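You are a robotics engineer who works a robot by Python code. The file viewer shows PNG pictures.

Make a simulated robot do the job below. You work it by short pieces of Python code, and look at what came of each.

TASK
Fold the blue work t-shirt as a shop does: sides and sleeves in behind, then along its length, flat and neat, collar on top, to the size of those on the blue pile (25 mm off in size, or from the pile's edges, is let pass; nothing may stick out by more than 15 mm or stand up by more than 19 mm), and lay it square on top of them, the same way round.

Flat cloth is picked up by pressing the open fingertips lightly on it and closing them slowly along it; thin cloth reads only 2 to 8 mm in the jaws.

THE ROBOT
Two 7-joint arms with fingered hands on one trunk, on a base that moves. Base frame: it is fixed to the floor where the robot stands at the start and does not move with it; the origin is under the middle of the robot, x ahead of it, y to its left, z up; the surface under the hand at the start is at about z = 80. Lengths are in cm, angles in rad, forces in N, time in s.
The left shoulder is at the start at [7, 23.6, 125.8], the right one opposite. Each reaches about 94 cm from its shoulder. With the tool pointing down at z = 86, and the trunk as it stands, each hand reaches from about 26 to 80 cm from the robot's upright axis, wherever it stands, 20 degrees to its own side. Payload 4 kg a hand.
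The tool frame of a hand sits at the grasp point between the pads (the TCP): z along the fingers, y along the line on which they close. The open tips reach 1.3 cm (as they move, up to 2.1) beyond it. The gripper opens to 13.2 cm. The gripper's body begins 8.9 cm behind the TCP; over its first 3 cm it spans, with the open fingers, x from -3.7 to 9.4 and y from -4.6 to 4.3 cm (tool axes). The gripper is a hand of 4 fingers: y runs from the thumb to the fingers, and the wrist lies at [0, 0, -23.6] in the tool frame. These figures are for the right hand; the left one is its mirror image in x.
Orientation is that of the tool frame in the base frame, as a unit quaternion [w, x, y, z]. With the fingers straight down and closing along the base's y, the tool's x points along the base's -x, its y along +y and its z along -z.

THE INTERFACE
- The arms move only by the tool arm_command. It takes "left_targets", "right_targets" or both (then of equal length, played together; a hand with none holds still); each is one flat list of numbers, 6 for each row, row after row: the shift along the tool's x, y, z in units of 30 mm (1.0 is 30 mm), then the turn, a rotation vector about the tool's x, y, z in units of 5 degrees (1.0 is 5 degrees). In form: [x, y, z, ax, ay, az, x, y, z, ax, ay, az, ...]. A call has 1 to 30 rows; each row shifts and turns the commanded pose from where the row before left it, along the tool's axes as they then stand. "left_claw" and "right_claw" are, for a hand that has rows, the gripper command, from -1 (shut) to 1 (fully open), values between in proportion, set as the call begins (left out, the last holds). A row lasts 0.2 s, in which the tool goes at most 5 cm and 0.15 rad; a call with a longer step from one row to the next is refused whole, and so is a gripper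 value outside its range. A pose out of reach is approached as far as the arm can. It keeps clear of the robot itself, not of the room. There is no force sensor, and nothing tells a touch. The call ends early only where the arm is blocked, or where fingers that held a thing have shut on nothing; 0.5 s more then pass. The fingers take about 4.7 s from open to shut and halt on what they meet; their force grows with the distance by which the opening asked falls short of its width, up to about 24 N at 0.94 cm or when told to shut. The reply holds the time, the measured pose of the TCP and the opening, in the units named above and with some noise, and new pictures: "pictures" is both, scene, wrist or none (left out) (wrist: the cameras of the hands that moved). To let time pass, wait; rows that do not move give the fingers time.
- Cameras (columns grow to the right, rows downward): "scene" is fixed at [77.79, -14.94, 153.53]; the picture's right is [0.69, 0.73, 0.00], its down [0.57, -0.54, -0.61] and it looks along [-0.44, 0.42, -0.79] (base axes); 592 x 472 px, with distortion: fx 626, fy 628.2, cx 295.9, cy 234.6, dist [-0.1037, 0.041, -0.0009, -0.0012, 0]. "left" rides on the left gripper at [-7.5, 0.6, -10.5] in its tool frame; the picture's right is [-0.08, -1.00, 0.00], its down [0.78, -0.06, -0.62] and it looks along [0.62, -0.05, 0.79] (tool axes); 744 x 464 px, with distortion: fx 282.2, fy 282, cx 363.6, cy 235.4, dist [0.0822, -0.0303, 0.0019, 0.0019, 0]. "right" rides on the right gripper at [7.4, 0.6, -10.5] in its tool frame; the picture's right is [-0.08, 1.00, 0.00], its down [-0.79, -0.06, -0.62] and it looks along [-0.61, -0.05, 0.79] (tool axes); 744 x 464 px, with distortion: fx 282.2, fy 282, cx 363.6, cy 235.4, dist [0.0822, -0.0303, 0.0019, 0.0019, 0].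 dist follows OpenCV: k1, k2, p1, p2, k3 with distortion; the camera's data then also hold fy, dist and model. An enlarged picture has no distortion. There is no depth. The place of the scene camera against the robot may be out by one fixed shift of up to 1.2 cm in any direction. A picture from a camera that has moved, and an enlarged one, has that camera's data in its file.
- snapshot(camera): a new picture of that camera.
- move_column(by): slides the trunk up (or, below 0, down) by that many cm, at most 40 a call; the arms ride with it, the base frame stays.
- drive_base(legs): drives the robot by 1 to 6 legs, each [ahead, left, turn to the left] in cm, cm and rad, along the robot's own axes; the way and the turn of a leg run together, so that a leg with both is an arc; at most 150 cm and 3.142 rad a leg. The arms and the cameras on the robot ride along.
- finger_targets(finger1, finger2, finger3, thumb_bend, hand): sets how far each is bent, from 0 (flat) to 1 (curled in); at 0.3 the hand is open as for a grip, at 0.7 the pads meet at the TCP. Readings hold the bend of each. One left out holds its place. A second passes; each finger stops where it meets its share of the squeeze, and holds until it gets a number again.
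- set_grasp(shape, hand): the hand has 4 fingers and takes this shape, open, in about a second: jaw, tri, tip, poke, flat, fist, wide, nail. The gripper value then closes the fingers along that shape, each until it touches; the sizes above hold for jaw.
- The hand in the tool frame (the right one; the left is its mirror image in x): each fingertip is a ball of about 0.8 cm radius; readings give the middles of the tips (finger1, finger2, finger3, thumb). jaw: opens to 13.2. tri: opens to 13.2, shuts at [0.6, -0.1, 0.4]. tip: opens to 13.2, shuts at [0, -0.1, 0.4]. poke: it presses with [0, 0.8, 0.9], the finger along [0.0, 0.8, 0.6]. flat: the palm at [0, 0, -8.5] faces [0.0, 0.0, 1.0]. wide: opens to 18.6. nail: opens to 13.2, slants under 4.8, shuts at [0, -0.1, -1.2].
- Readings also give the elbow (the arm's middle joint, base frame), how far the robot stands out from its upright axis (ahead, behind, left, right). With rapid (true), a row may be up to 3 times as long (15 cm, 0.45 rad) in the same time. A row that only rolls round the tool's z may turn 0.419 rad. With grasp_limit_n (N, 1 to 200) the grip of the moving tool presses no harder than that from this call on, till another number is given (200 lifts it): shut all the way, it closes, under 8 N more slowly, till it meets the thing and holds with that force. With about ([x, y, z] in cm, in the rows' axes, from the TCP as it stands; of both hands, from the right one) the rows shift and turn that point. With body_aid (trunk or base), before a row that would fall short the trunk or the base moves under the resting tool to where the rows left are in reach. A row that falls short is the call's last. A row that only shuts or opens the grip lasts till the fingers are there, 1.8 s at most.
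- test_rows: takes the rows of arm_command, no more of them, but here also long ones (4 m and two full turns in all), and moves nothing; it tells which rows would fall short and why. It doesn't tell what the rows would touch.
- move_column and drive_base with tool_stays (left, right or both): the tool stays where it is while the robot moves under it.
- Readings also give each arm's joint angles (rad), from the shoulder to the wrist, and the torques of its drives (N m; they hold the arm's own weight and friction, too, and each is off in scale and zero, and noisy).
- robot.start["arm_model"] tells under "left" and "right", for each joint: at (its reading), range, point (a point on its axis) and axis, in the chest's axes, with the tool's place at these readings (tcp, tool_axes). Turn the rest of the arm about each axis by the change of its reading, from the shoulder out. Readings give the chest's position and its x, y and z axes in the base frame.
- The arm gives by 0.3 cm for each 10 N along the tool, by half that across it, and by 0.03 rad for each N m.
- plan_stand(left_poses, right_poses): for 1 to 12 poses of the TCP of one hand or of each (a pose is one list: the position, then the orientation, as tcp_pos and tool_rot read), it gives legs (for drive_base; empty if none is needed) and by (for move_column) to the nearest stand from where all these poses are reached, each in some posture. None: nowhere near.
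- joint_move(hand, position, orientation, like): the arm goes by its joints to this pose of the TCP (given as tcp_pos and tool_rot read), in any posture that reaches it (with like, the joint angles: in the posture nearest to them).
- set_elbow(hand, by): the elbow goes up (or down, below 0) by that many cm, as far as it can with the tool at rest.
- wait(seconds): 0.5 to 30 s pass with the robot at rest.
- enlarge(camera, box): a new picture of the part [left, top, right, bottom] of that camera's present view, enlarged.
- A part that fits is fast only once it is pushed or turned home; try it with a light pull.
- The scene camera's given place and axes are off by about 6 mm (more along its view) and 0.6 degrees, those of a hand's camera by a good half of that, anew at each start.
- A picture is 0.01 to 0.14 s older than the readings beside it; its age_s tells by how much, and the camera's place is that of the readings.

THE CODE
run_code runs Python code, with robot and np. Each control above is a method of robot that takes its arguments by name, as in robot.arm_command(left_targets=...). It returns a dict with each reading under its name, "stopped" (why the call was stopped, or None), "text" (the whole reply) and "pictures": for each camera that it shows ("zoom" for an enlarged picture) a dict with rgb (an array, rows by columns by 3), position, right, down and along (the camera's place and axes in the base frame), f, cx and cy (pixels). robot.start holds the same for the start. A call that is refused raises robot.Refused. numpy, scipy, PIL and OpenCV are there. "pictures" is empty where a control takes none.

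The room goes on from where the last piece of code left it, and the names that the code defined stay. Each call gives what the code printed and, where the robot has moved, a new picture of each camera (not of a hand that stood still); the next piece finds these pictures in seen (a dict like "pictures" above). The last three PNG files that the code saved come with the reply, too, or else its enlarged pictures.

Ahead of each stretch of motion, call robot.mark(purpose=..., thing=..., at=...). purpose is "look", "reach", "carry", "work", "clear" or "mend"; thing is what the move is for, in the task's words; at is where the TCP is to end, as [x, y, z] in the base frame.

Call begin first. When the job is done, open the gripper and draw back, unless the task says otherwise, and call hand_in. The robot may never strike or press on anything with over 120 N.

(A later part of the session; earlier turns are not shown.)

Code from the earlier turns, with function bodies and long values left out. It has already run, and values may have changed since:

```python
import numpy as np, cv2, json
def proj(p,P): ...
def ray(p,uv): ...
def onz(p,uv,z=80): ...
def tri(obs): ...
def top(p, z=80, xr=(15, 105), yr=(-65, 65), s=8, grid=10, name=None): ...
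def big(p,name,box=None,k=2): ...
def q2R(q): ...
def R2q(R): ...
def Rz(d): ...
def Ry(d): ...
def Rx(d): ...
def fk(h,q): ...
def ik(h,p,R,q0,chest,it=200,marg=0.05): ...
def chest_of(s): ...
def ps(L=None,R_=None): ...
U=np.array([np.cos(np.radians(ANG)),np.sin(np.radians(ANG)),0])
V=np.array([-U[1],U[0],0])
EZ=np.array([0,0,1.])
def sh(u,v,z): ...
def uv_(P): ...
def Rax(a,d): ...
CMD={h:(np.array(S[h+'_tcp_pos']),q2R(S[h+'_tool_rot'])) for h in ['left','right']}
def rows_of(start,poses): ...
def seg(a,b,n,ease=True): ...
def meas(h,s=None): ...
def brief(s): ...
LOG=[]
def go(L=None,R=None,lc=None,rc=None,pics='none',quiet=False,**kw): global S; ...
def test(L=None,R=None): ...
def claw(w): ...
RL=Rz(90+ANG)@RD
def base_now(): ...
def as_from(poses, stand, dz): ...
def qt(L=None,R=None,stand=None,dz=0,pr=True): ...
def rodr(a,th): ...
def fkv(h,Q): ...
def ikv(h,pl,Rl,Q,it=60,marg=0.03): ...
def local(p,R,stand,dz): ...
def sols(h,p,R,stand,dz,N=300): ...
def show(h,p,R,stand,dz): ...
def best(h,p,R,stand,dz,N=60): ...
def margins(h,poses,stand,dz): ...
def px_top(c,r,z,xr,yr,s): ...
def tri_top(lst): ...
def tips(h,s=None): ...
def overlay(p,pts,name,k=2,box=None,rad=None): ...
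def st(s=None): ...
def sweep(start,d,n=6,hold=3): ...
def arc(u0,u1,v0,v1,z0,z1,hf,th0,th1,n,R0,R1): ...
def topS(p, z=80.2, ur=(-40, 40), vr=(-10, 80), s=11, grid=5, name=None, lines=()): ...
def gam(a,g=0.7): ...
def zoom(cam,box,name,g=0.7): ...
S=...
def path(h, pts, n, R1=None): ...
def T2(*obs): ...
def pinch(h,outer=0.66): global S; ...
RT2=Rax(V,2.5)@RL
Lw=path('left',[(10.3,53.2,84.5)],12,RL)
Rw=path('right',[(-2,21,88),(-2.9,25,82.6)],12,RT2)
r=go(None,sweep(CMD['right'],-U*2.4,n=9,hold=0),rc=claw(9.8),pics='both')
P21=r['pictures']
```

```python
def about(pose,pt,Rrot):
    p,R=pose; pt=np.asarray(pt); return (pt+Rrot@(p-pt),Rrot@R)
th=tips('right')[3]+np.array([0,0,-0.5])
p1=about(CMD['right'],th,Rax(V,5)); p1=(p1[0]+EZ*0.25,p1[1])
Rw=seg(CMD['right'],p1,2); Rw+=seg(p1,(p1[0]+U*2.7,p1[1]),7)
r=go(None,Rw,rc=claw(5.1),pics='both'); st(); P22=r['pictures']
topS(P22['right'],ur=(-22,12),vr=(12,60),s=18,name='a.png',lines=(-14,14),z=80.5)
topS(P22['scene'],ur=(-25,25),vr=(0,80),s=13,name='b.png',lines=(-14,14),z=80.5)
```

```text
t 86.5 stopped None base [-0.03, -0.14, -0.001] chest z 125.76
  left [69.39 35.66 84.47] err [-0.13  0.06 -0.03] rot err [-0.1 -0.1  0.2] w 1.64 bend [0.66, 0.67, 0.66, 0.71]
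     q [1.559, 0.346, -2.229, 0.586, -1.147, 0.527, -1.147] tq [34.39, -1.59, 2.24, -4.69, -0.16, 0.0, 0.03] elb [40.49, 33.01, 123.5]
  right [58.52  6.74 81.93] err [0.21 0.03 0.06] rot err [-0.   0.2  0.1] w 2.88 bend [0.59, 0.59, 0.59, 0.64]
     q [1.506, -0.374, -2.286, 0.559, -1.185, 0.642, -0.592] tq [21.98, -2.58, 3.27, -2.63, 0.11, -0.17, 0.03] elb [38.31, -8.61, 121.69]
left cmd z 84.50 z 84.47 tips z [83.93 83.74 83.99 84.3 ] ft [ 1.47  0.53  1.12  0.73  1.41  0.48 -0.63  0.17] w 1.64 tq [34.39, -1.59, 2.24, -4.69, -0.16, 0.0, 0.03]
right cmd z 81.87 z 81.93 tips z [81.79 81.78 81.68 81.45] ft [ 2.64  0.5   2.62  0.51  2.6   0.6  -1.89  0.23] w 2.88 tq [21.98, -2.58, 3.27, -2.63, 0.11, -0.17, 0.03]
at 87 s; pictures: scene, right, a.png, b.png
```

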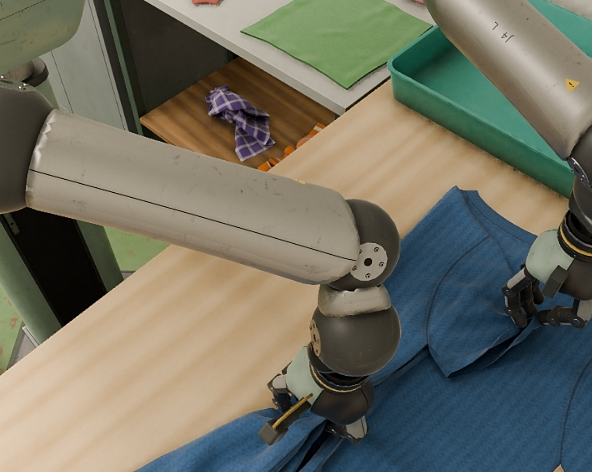

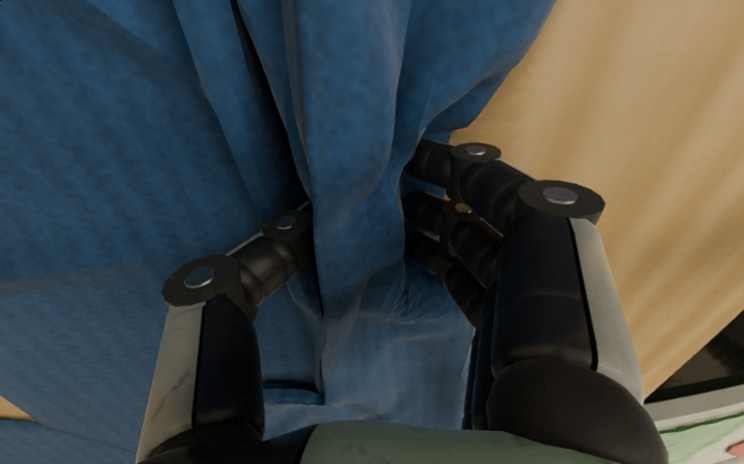

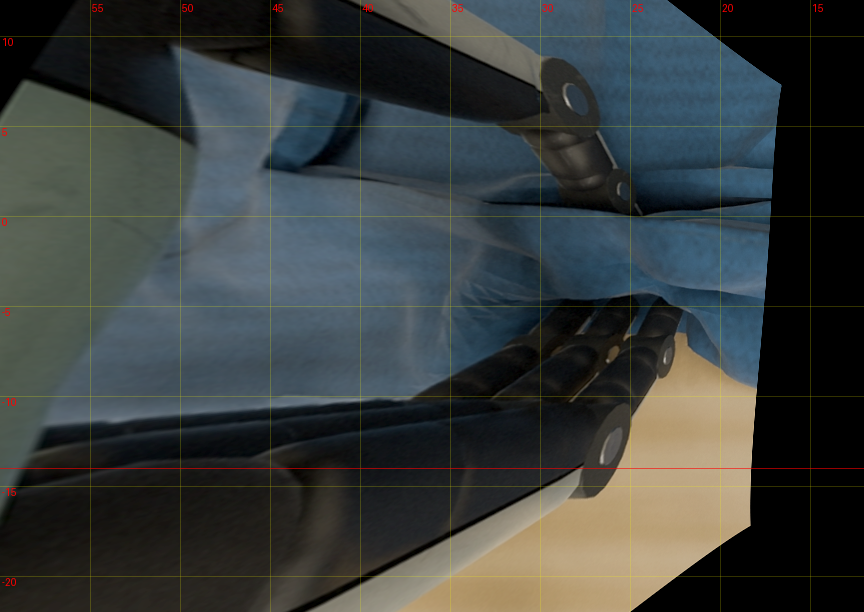

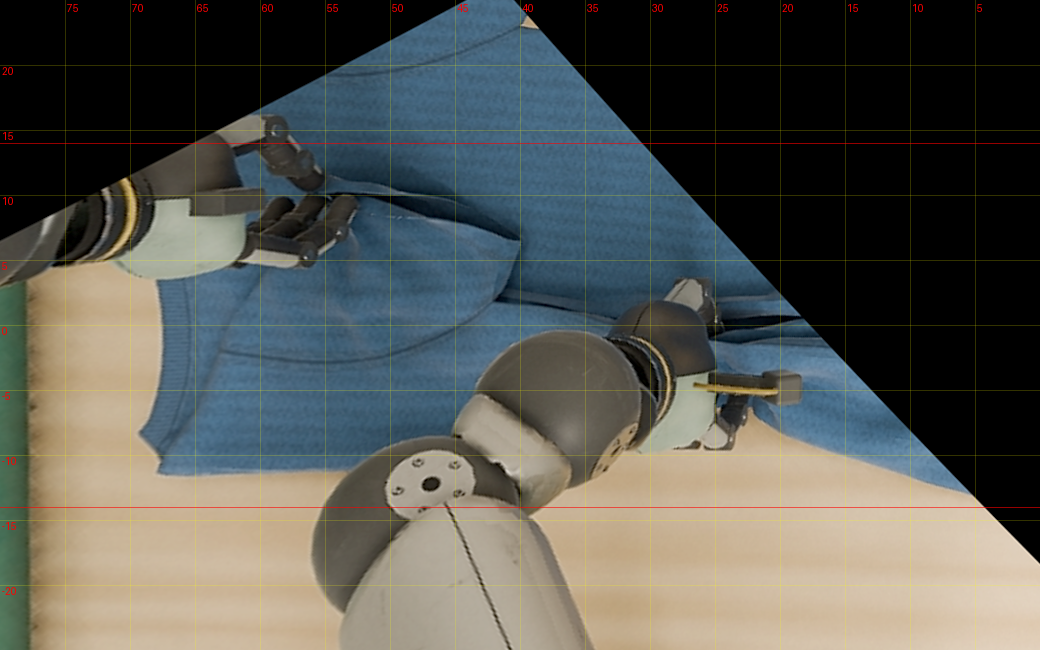

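```python
print(LOG[-1]['text'][:400])
Rw=path('right',[(-3.6,24.5,84.5),(-6,21,89)],8,Rax(V,-8)@RL)
r=go(None,Rw,rc=claw(6),pics='both'); P23=r['pictures']
topS(P23['right'],ur=(-22,22),vr=(8,60),s=16,name='a.png',lines=(-14,14),z=80.5)
topS(P23['scene'],ur=(-25,28),vr=(0,80),s=13,name='b.png',lines=(-14,14),z=80.5)
```

```text
time_s: 86.5
left_tcp_pos: [69.39, 35.66, 84.47]
left_tool_rot: [0.0, 0.728, -0.685, 0.001]
left_width: 1.64
left_shape: fingers
left_bend: [0.66, 0.67, 0.66, 0.71]
left_fingertips: [[-2.35, 1.47, 0.53], [0.01, 1.12, 0.73], [2.37, 1.41, 0.48], [0.09, -0.63, 0.17]]
left_joint angles: [1.559, 0.346, -2.229, 0.586, -1.147, 0.527, -1.147]
left_joint torques: [34.39, -1.59, 2.24, -4.69, -0.16, 0.0, 0.0
t 88.9 stopped None base [-0.03, -0.14, -0.001] chest z 125.76
  left [69.4  35.69 84.46] err [-0.12  0.09 -0.04] rot err [-0.1 -0.1  0.2] w 1.64 bend [0.66, 0.67, 0.66, 0.71]
     q [1.559, 0.347, -2.229, 0.586, -1.147, 0.529, -1.148] tq [33.65, -1.39, 2.22, -4.93, -0.1, 0.02, 0.0] elb [40.49, 33.01, 123.5]
  right [55.15  2.45 89.02] err [ 0.05 -0.07  0.02] rot err [-0.2  0.1  0.2] w 5.83 bend [0.52, 0.52, 0.52, 0.52]
     q [1.703, 0.077, -1.936, 1.496, -1.197, 0.019, -0.208] tq [20.9, -0.63, 8.7, 0.17, 0.02, -0.1, -0.02] elb [41.68, -23.3, 129.31]
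at 89 s; pictures: scene, right, a.png, b.png
```

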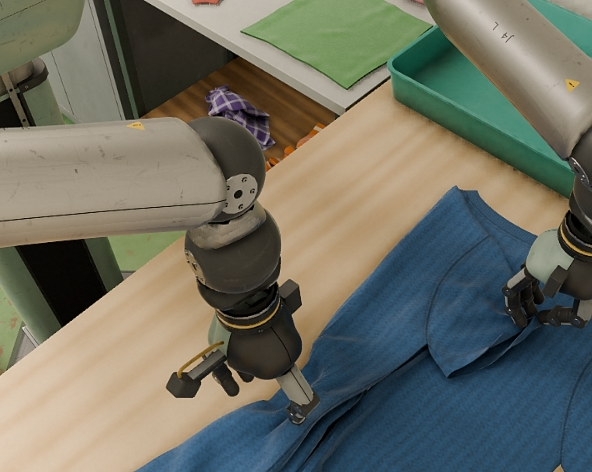

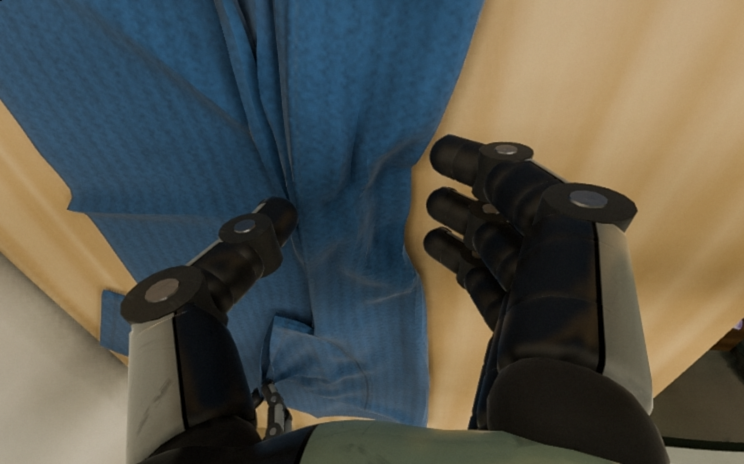

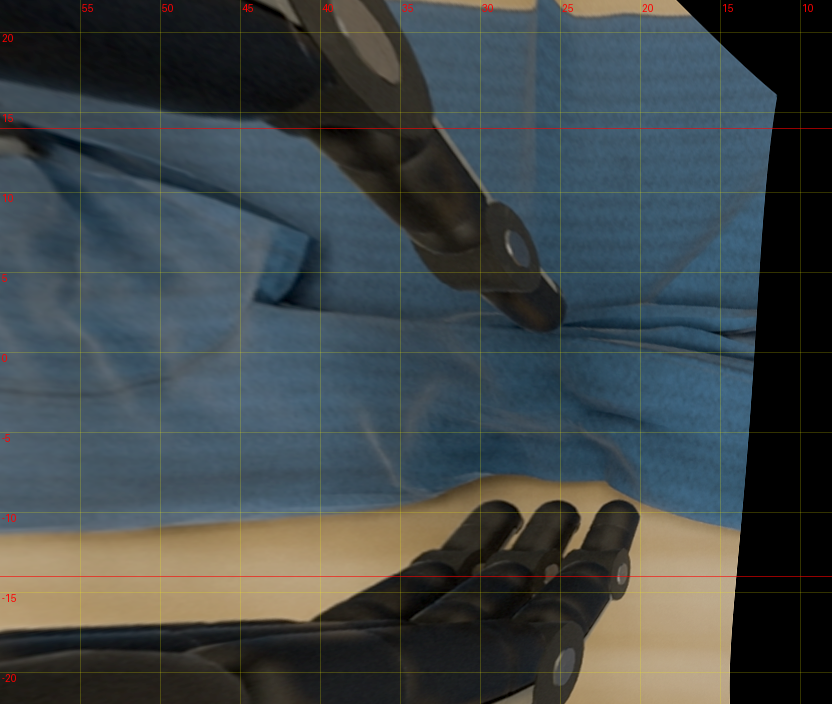

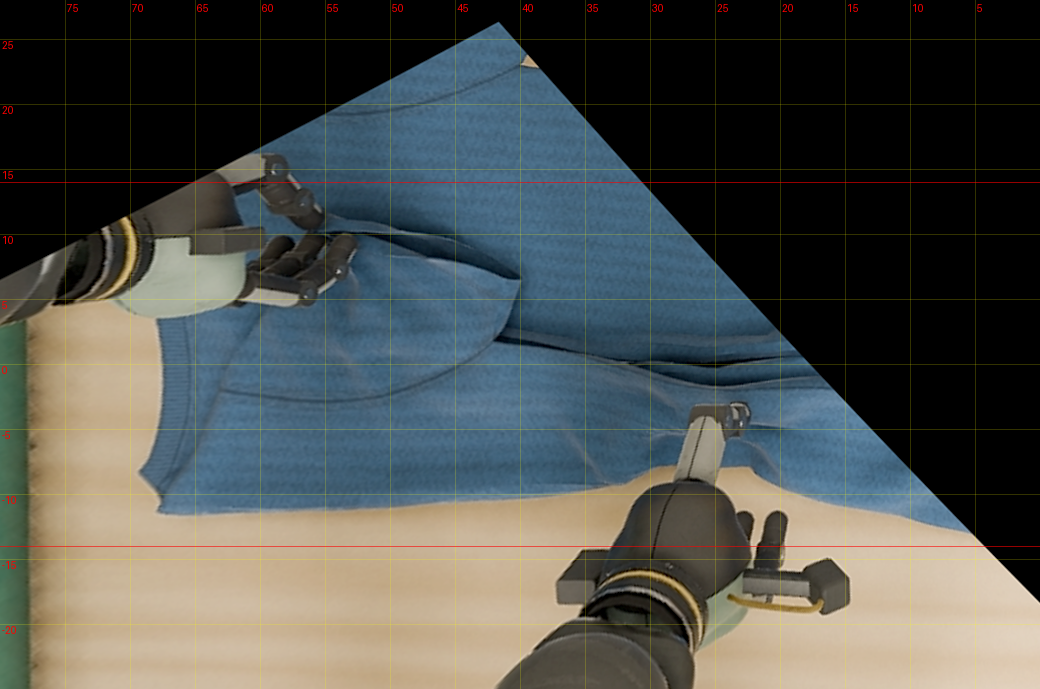

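```python
def tip_pose(h,R,uvz,which=1,ft=None):
    f=np.array((ft or S[h+'_fingertips'])[which]); return (sh(*uvz)-R@f,R)
robot.mark(purpose='mend',thing='pleat in the blue work t-shirt',at=[float(x) for x in sh(-9,26,82)])
RB=Rax(V,-14)@RL
a=tip_pose('right',RB,(-6.3,26,83.5)); b=tip_pose('right',RB,(-6.3,26,81.15)); c=tip_pose('right',RB,(-12.8,26,81.15)); d=tip_pose('right',RB,(-13,25.5,84))
Rw=seg(CMD['right'],a,5)+seg(a,b,3)+seg(b,c,9)+seg(c,d,3)
Rw+=seg(d,(sh(-14,8,92),RL),9)
if 'every row' in qt(None,Rw):
    r=go(None,Rw,pics='both'); P24=r['pictures']
    topS(P24['right'],ur=(-22,28),vr=(-2,60),s=14,name='a.png',lines=(-14,14),z=80.5)
    topS(P24['scene'],ur=(-25,28),vr=(0,80),s=13,name='b.png',lines=(-14,14),z=80.5)
```

```text
(np.float64(-0.03), np.float64(-0.14), np.float64(-0.057295779513082325)) 0 every row is in reach
t 95.2 stopped None base [-0.03, -0.14, -0.001] chest z 125.73
  left [69.4  35.63 84.46] err [-0.12  0.03 -0.04] rot err [-0.1 -0.1  0.2] w 1.64 bend [0.66, 0.67, 0.66, 0.71]
     q [1.559, 0.346, -2.229, 0.586, -1.147, 0.529, -1.148] tq [34.95, 0.08, 2.49, -4.46, -0.15, -0.04, 0.04] elb [40.5, 33.02, 123.41]
  right [ 47.92 -11.06  91.98] err [ 0.06 -0.14 -0.02] rot err [-0.1 -0.2  0. ] w 5.98 bend [0.52, 0.52, 0.52, 0.52]
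     q [1.831, 0.463, -1.979, 1.925, -1.218, 0.108, -0.192] tq [18.42, -2.37, 8.44, 0.19, -0.08, -0.02, 0.06] elb [38.6, -36.51, 132.9]
at 95 s; pictures: scene, right, a.png, b.png
```

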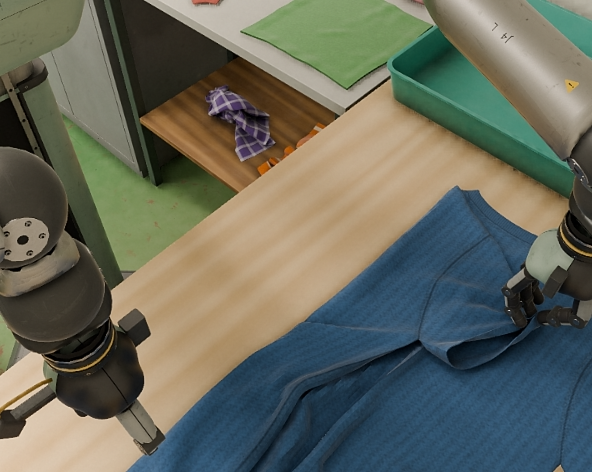

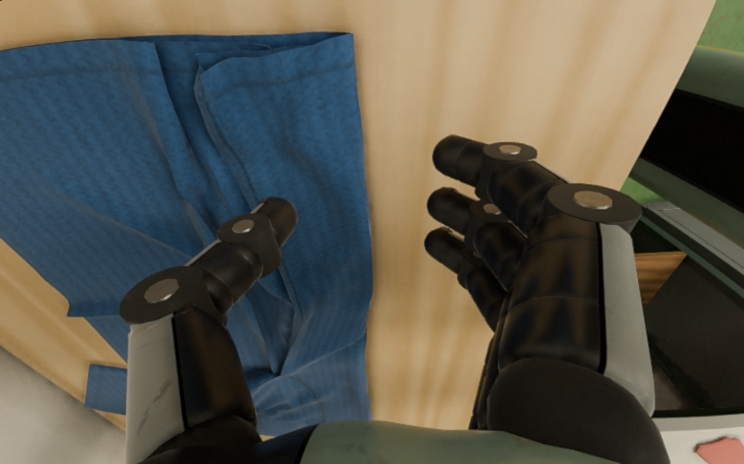

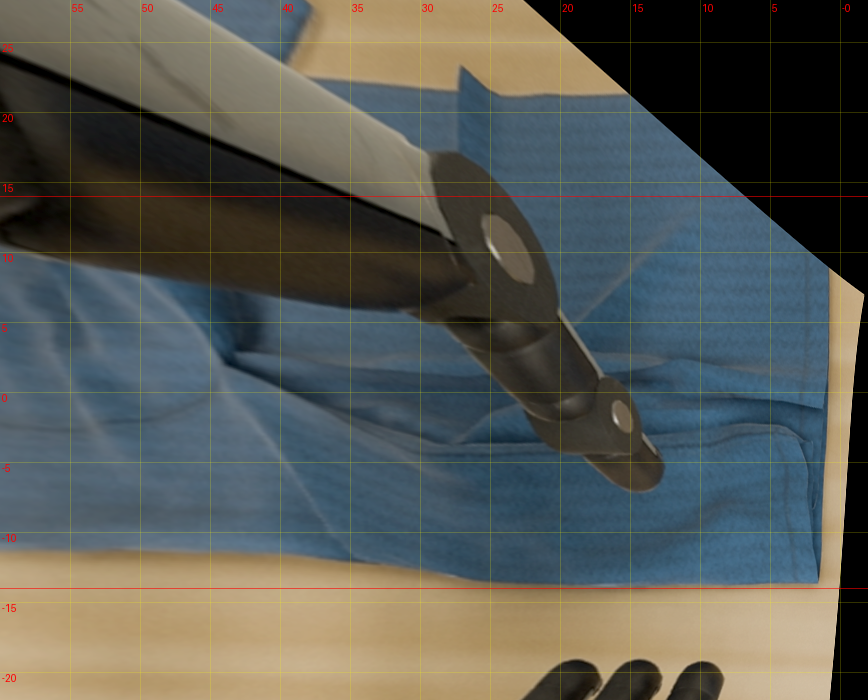

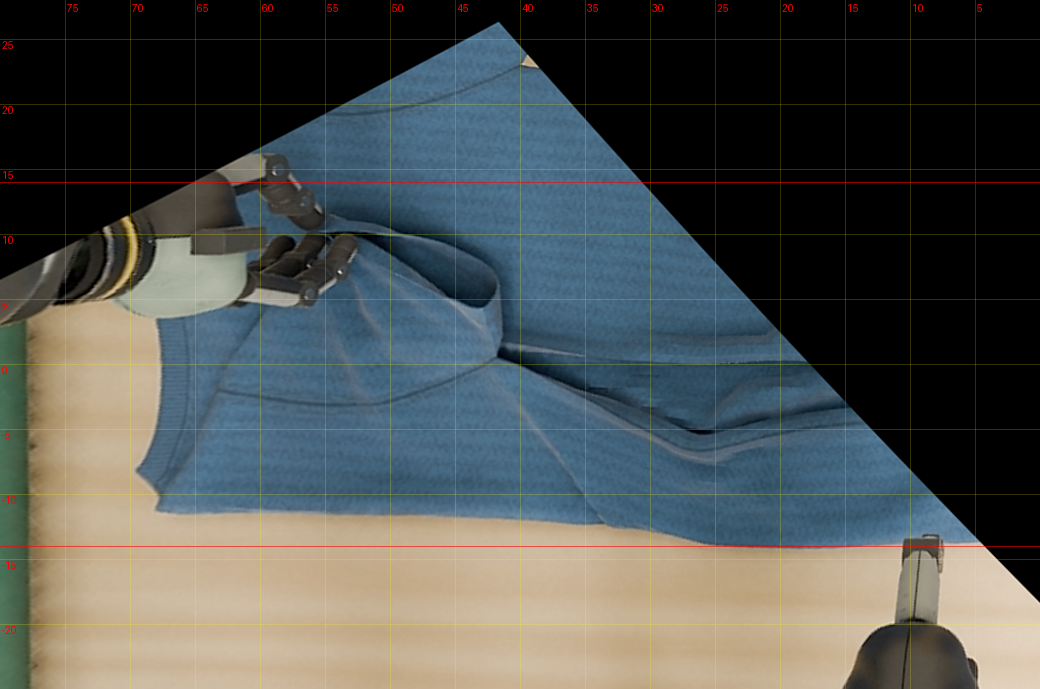

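```python
zr1=zoom('right',[120,10,380,200],'a.png')
print(uv_(onz(P24['right'],[(196,55),(199,75),(205,110),(155,42),(352,33)],81)))
```

```text
[[ -3.79   2.  ]
 [ -3.49   3.07]
 [ -2.95   5.16]
 [ -1.62   1.21]
 [-13.67   1.54]]
at 95 s; pictures: a.png
```

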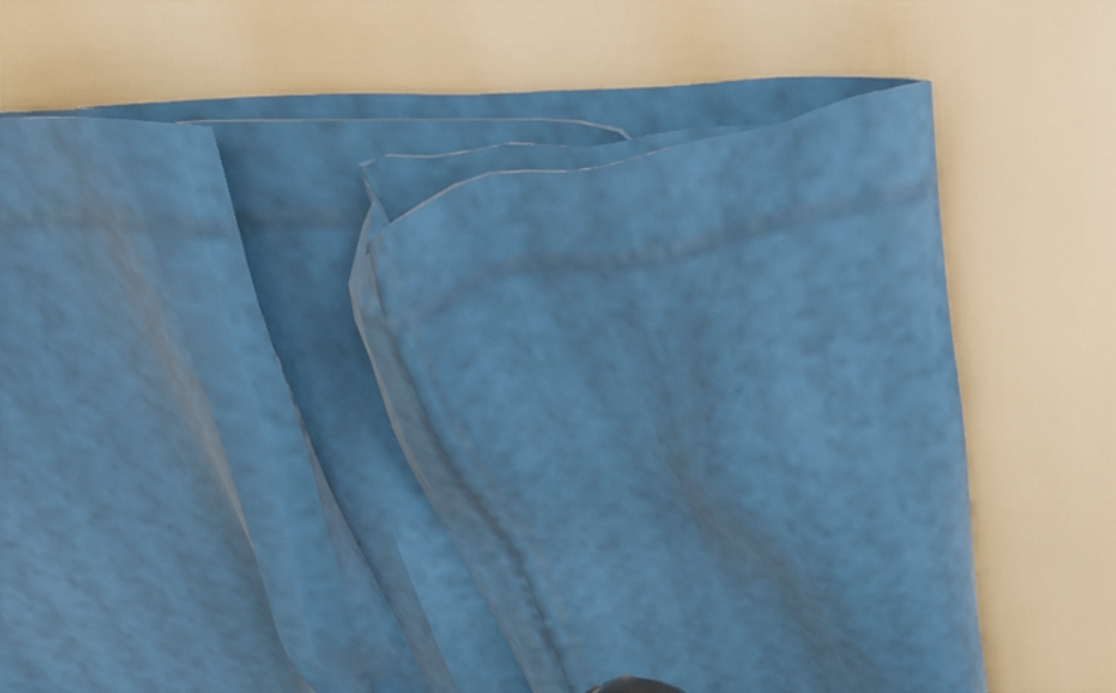

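```python
def fing(h,f1=None,f2=None,f3=None,th=None,pr=True):
    global S
    kw={k:v for k,v in dict(finger1=f1,finger2=f2,finger3=f3,thumb_bend=th).items() if v is not None}
    r=robot.finger_targets(hand=h,**kw); S=r; LOG.append(r)
    if pr: print(h,'t',r['time_s'],r[h+'_bend'],r[h+'_fingertips'],r['stopped'])
    return r
robot.mark(purpose='mend',thing='hem corner of the near flap, to fold that side anew',at=[float(x) for x in sh(-3,4.5,82.1)])
fing('right',0.51,0.51,0.51,0.70)
Rw=path('right',[(-6,5.5,87),(-3.0,4.5,83.3)],10,RL)
r=go(None,Rw,pics='wrist',quiet=True); print(uv_(tips('right')),tips('right')[:,2])
zr2=zoom('right',[250,90,520,300],'a.png')
```

```text
right t 97.0 [0.51, 0.51, 0.51, 0.7] [[2.31, 3.9, 0.5], [-0.03, 3.85, 0.48], [-2.27, 3.89, 0.46], [-0.04, -0.96, 0.4]] None
[[-6.77  2.05]
 [-6.72  4.4 ]
 [-6.77  6.64]
 [-1.91  4.41]] [82.73 82.75 82.76 82.82]
at 99 s; pictures: scene, right, a.png
```

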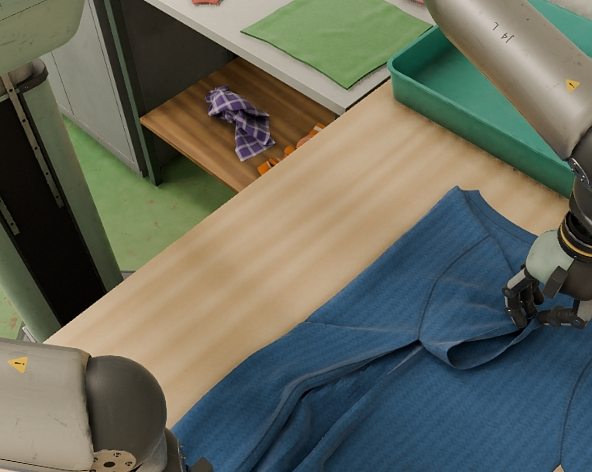

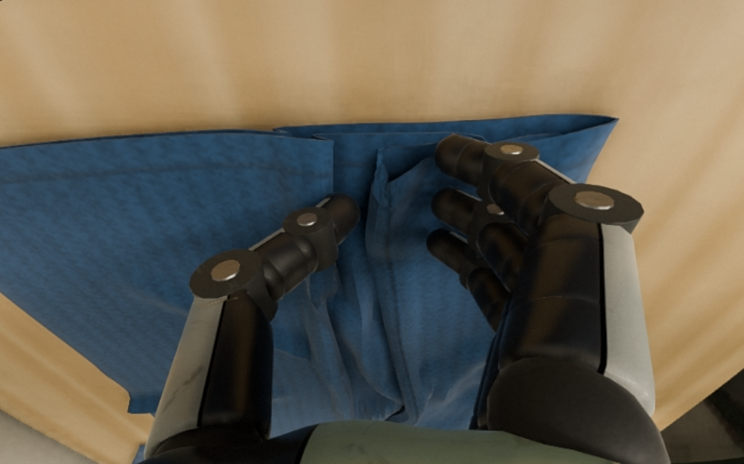

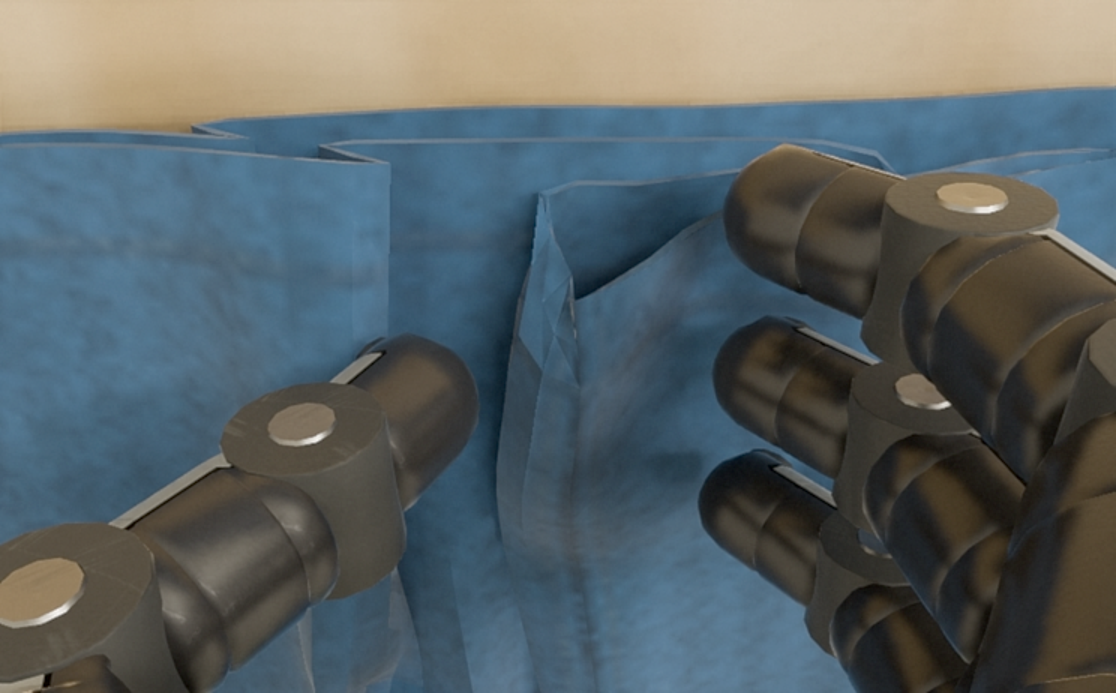

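```python
r=go(None,seg(CMD['right'],(sh(-3.0,4.5,82.15),RL),3),quiet=True)
fing('right',0.66,0.8,0.66,0.72)
r=go(None,[CMD['right']]*3,pics='wrist',quiet=True); print(S['right_bend'],S['right_fingertips'])
zr2=zoom('right',[250,90,520,300],'a.png')
```

```text
right t 101.6 [0.65, 0.72, 0.65, 0.7] [[2.32, 1.67, 0.63], [-0.06, 0.84, -0.1], [-2.3, 1.56, 0.66], [0.04, -0.86, 0.35]] None
[0.65, 0.73, 0.65, 0.69] [[2.37, 1.49, 0.56], [-0.03, 0.45, -0.17], [-2.43, 1.54, 0.59], [-0.02, -1.07, 0.34]]
at 103 s; pictures: scene, right, a.png
```

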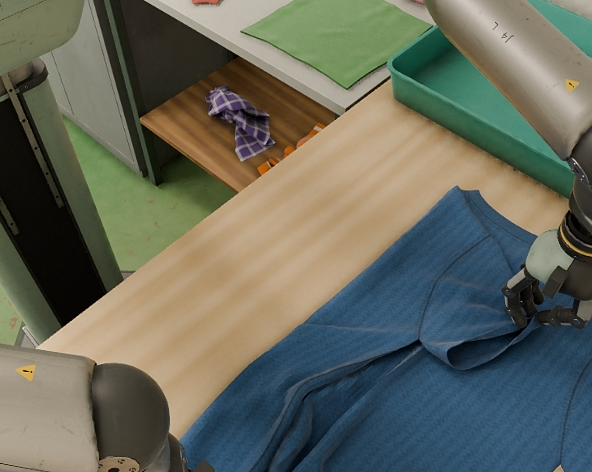

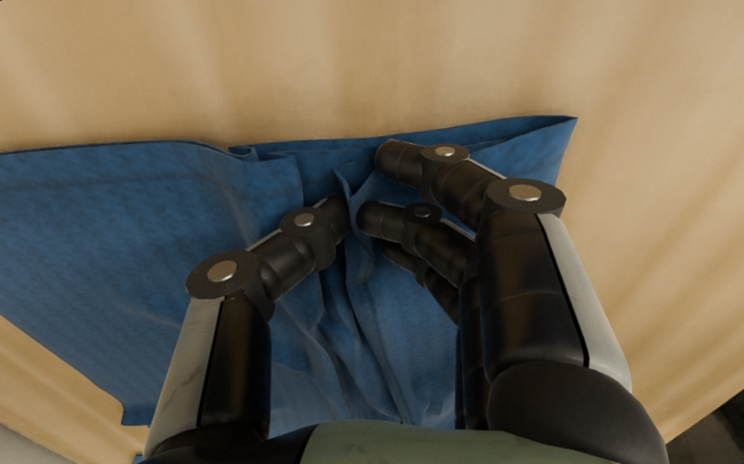

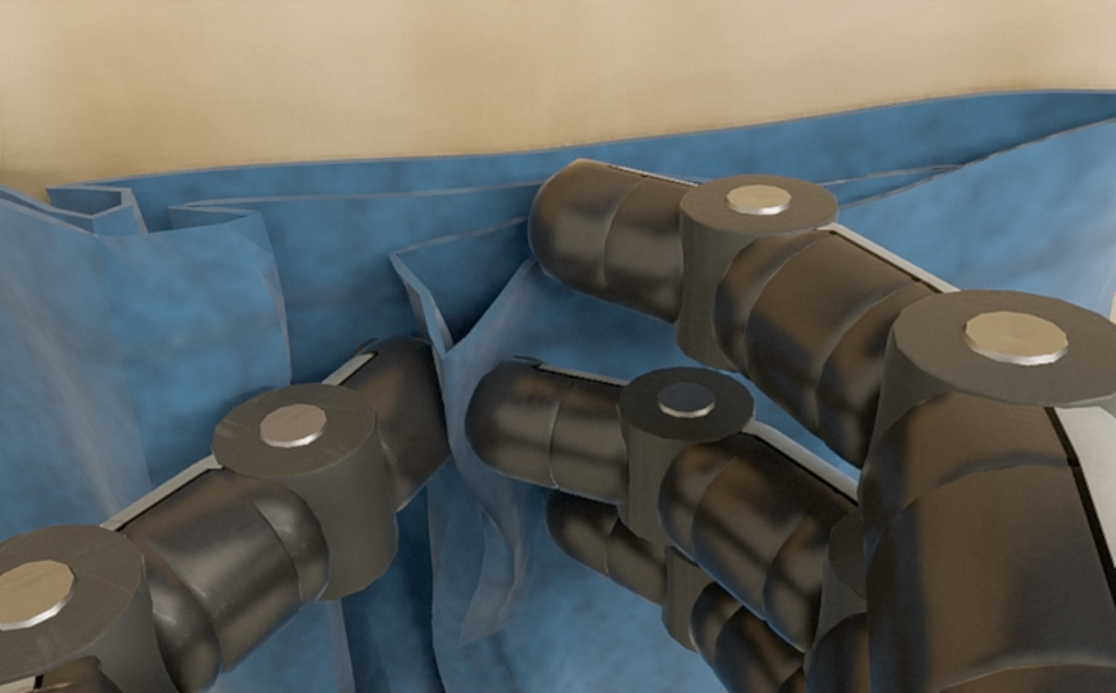

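```python
robot.mark(purpose='mend',thing='open the near side of the blue work t-shirt and pull it flat',at=[float(x) for x in sh(-38,53,86)])
Lw=path('left',[(4,53,90),(-4,53,94),(-11,53,95)],12,RL)
Rw=path('right',[(-5,4.5,86),(-9,4.5,88.5),(-13,4.5,89)],12,RL)
if 'every row' in qt(Lw,Rw):
    r=go(Lw,Rw,pics='both'); P25=r['pictures']
CMD0=dict(CMD)
Lw=path('left',[(-22,53.2,94),(-32,53.5,90),(-37.5,54,86)],14,RL)
Rw=path('right',[(-19,4.3,88.5),(-25,4,86.5),(-28.5,3.5,84.5)],14,RL)
for dz in [6,9,12]: print(dz,margins('left',Lw[::3]+Lw[-1:],(0,0,0),dz),margins('right',Rw[::4],(0,0,0),dz))
```

```text
(np.float64(-0.03), np.float64(-0.14), np.float64(-0.057295779513082325)) 0 every row is in reach
t 105.7 stopped None base [-0.03, -0.14, -0.001] chest z 125.73
  left [48.08 34.19 94.97] err [-0.19  0.01 -0.03] rot err [ 0.1  0.2 -0.2] w 1.64 bend [0.66, 0.67, 0.66, 0.71]
     q [1.972, 1.025, -2.079, 1.937, -1.351, 0.133, -0.642] tq [21.22, -7.09, 6.78, -1.02, -0.27, 0.1, 0.04] elb [26.4, 51.78, 132.3]
  right [ 49.14 -14.42  88.96] err [ 0.08 -0.06 -0.04] rot err [-0.1 -0.1  0. ] w 2.05 bend [0.66, 0.73, 0.66, 0.69]
     q [1.777, 0.527, -2.023, 1.876, -1.189, 0.065, -0.307] tq [19.84, -1.68, 8.62, 0.85, -0.04, -0.03, 0.07] elb [38.09, -38.59, 130.81]
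6 [0.31 0.27 0.18 0.05 0.03 0.03] [0.41 0.41 0.38 0.31]
9 [0.34 0.29 0.23 0.12 0.11 0.11] [0.43 0.41 0.39 0.38]
12 [0.38 0.36 0.29 0.19 0.19 0.19] [0.44 0.42 0.41 0.42]
at 106 s; pictures: scene, right, left
```

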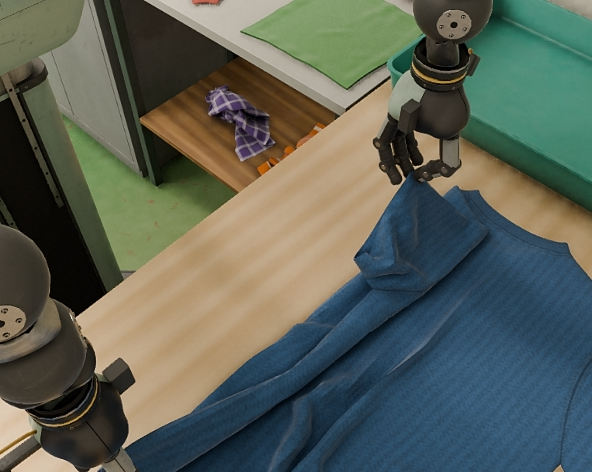

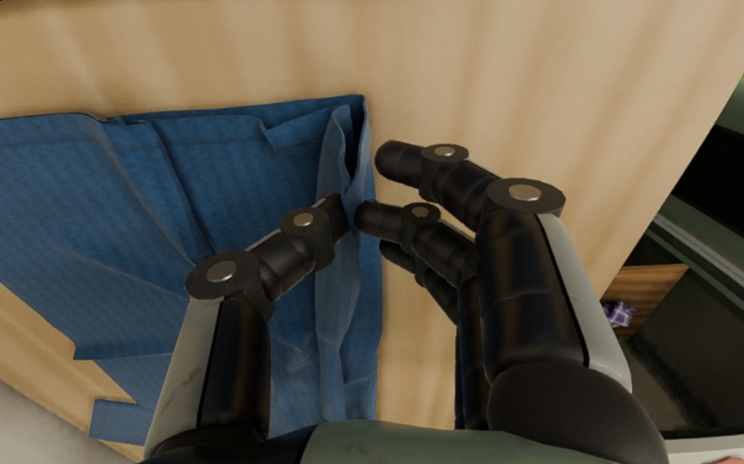

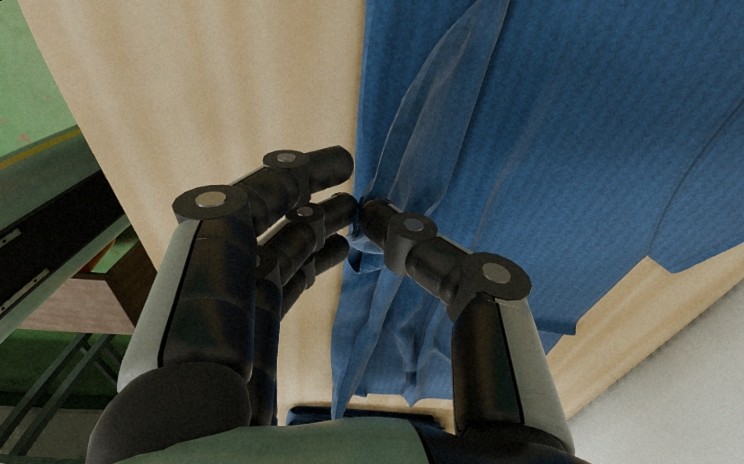

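```python
r=robot.move_column(by=12,tool_stays='both'); S=r; LOG.append(r); brief(r)
for h in ['left','right']:
    p,R=meas(h); CMD[h]=(p,R)
Lw=path('left',[(-22,53.2,96),(-32,53.5,93),(-38,54,88)],16,RL)
Rw=path('right',[(-19,4.3,90),(-25,4,88.5),(-29,3.5,86)],16,RL)
if 'every row' in qt(Lw,Rw):
    r=go(Lw,Rw,pics='both'); P26=r['pictures']
    topS(P26['scene'],ur=(-35,28),vr=(-5,80),s=12,name='b.png',lines=(),z=80.3)
```

```text
t 108.9 stopped None base [-0.03, -0.14, -0.001] chest z 137.94
  left [47.99 34.16 94.92] err [-0.28 -0.02 -0.08] rot err [-0.2 -0.  -0.2] w 1.64 bend [0.66, 0.67, 0.66, 0.71]
     q [1.728, 0.97, -2.171, 1.831, -1.089, -0.033, -0.691] tq [22.98, -2.36, 6.43, 0.63, -0.24, 0.06, 0.03] elb [28.79, 50.69, 139.59]
  right [ 49.18 -14.43  88.93] err [ 0.12 -0.07 -0.07] rot err [-0.1 -0.1  0. ] w 2.05 bend [0.66, 0.73, 0.66, 0.69]
     q [1.555, 0.45, -2.133, 1.689, -1.007, -0.082, -0.407] tq [20.12, -1.28, 8.1, 2.08, -0.07, -0.09, 0.09] elb [39.38, -36.31, 135.8]
(np.float64(-0.03), np.float64(-0.14), np.float64(-0.057295779513082325)) 0 every row is in reach
t 113.4 stopped None base [-0.03, -0.14, -0.001] chest z 137.78
  left [21.54 33.55 88.04] err [ 0.29 -0.07  0.04] rot err [0.2 0.2 0.1] w 1.64 bend [0.66, 0.67, 0.66, 0.71]
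     q [1.312, 1.417, -2.204, 2.391, -0.904, -0.637, -0.75] tq [8.96, 3.37, 2.99, 6.54, -0.22, 0.05, 0.04] elb [14.11, 57.5, 133.99]
  right [ 33.11 -16.24  86.05] err [-0.04  0.04  0.05] rot err [-0.1 -0.1 -0.1] w 2.07 bend [0.66, 0.73, 0.66, 0.69]
     q [1.414, 0.599, -2.169, 2.121, -1.023, -0.456, -0.194] tq [15.34, -1.22, 6.51, 4.34, -0.02, 0.0, 0.05] elb [36.49, -41.0, 131.33]
at 113 s; pictures: scene, right, left, b.png
```

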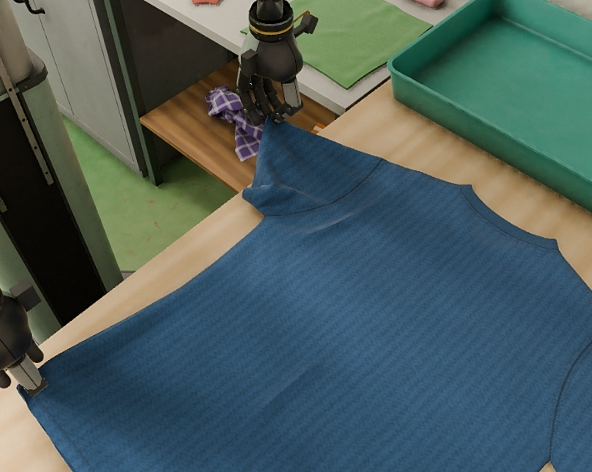

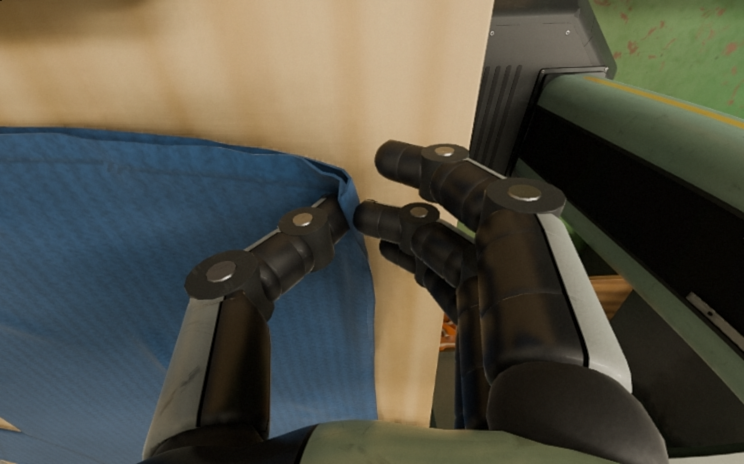

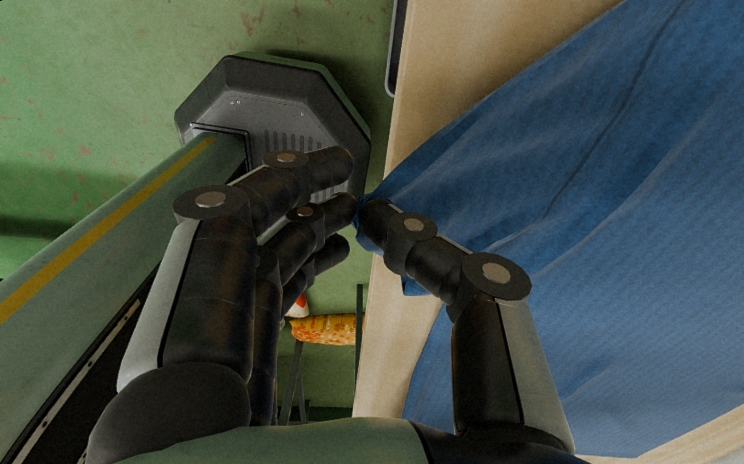

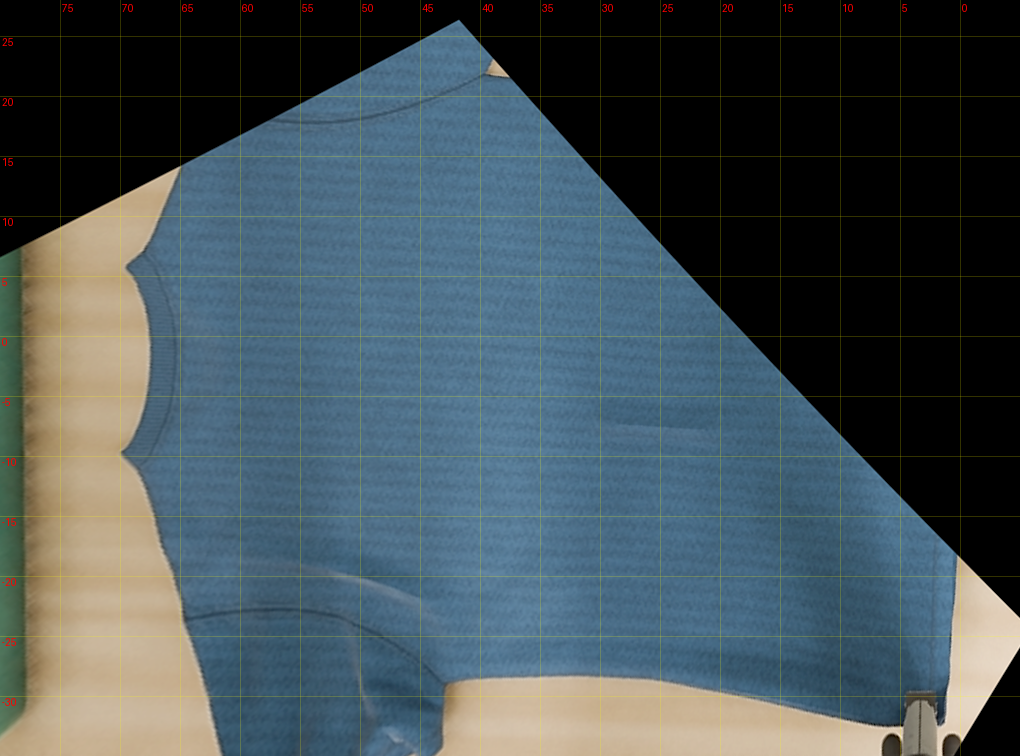

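```python
z=zoom('left',[540,330,744,464],'a.png'); z=zoom('scene',[200,320,400,472],'b.png',g=0.9); z=zoom('right',[0,330,160,464],'c.png')
```

```text
at 114 s; pictures: a.png, b.png, c.png
```

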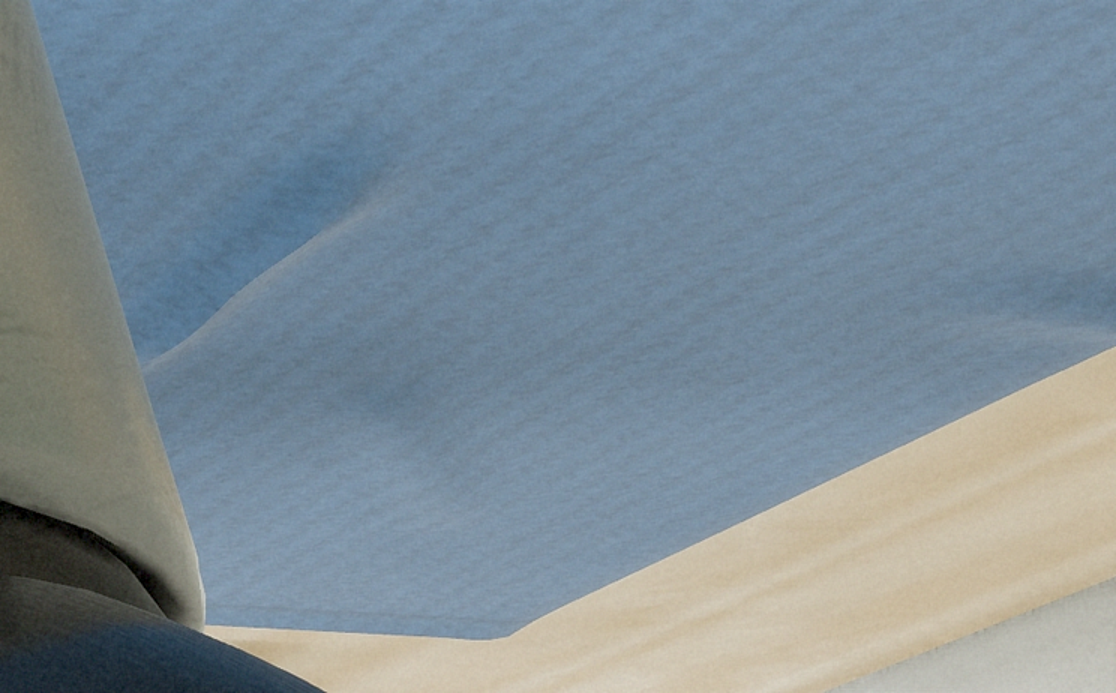

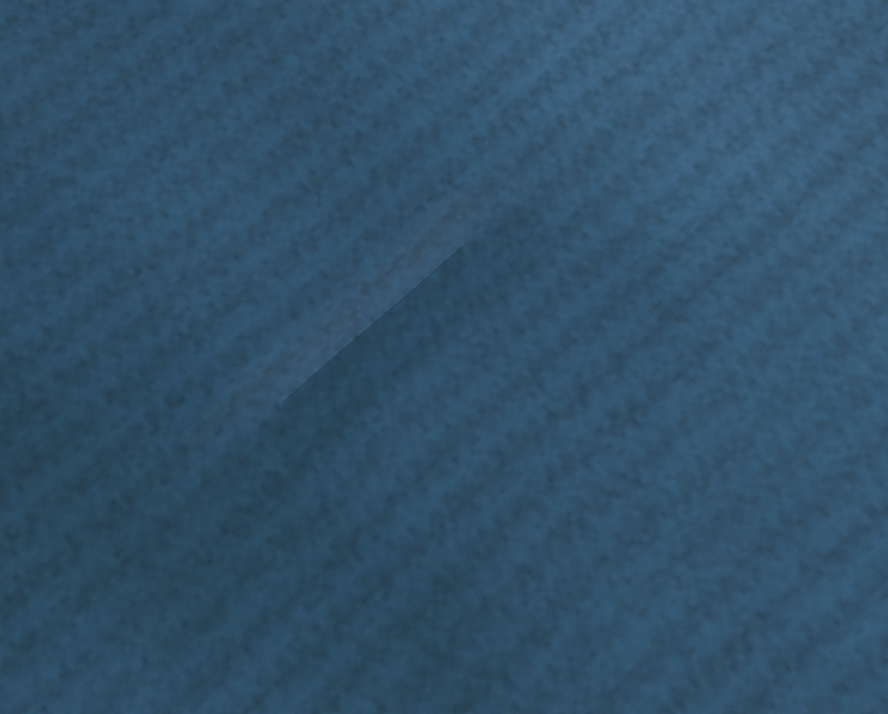

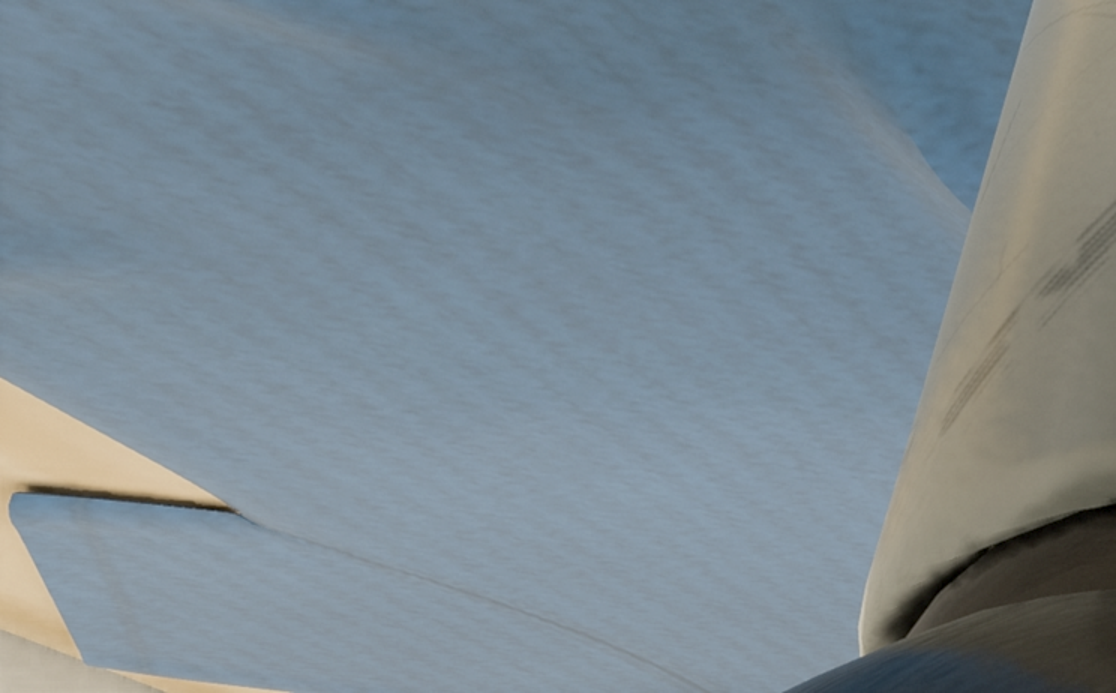

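```python
Lw=path('left',[(-43,55,85)],8,RL)
Rw=path('right',[(-30.8,2.3,85)],8,RL)
if 'every row' in qt(Lw,Rw):
    r=go(Lw,Rw,pics='both'); P27=r['pictures']
    topS(P27['scene'],ur=(-38,28),vr=(-5,80),s=12,name='b.png',lines=(),z=80.3)
    z=zoom('left',[540,330,744,464],'a.png')
```

```text
(np.float64(-0.03), np.float64(-0.14), np.float64(-0.057295779513082325)) 0 every row is in reach
t 115.6 stopped None base [-0.03, -0.14, -0.001] chest z 137.78
  left [16.52 34.17 85.04] err [ 0.31 -0.16  0.04] rot err [0.2 0.3 0. ] w 1.64 bend [0.66, 0.67, 0.66, 0.71]
     q [1.049, 1.482, -2.173, 2.367, -0.634, -0.742, -1.0] tq [4.58, 7.6, 1.38, 6.74, -0.24, -0.08, 0.0] elb [11.01, 57.9, 133.5]
  right [ 31.44 -17.57  85.07] err [0.02 0.01 0.07] rot err [-0.1 -0.1  0. ] w 2.07 bend [0.66, 0.73, 0.66, 0.69]
     q [1.386, 0.637, -2.197, 2.143, -0.993, -0.508, -0.225] tq [14.53, -0.54, 5.88, 4.37, -0.04, 0.03, 0.05] elb [35.6, -42.2, 130.6]
at 116 s; pictures: scene, right, left, b.png, a.png
```

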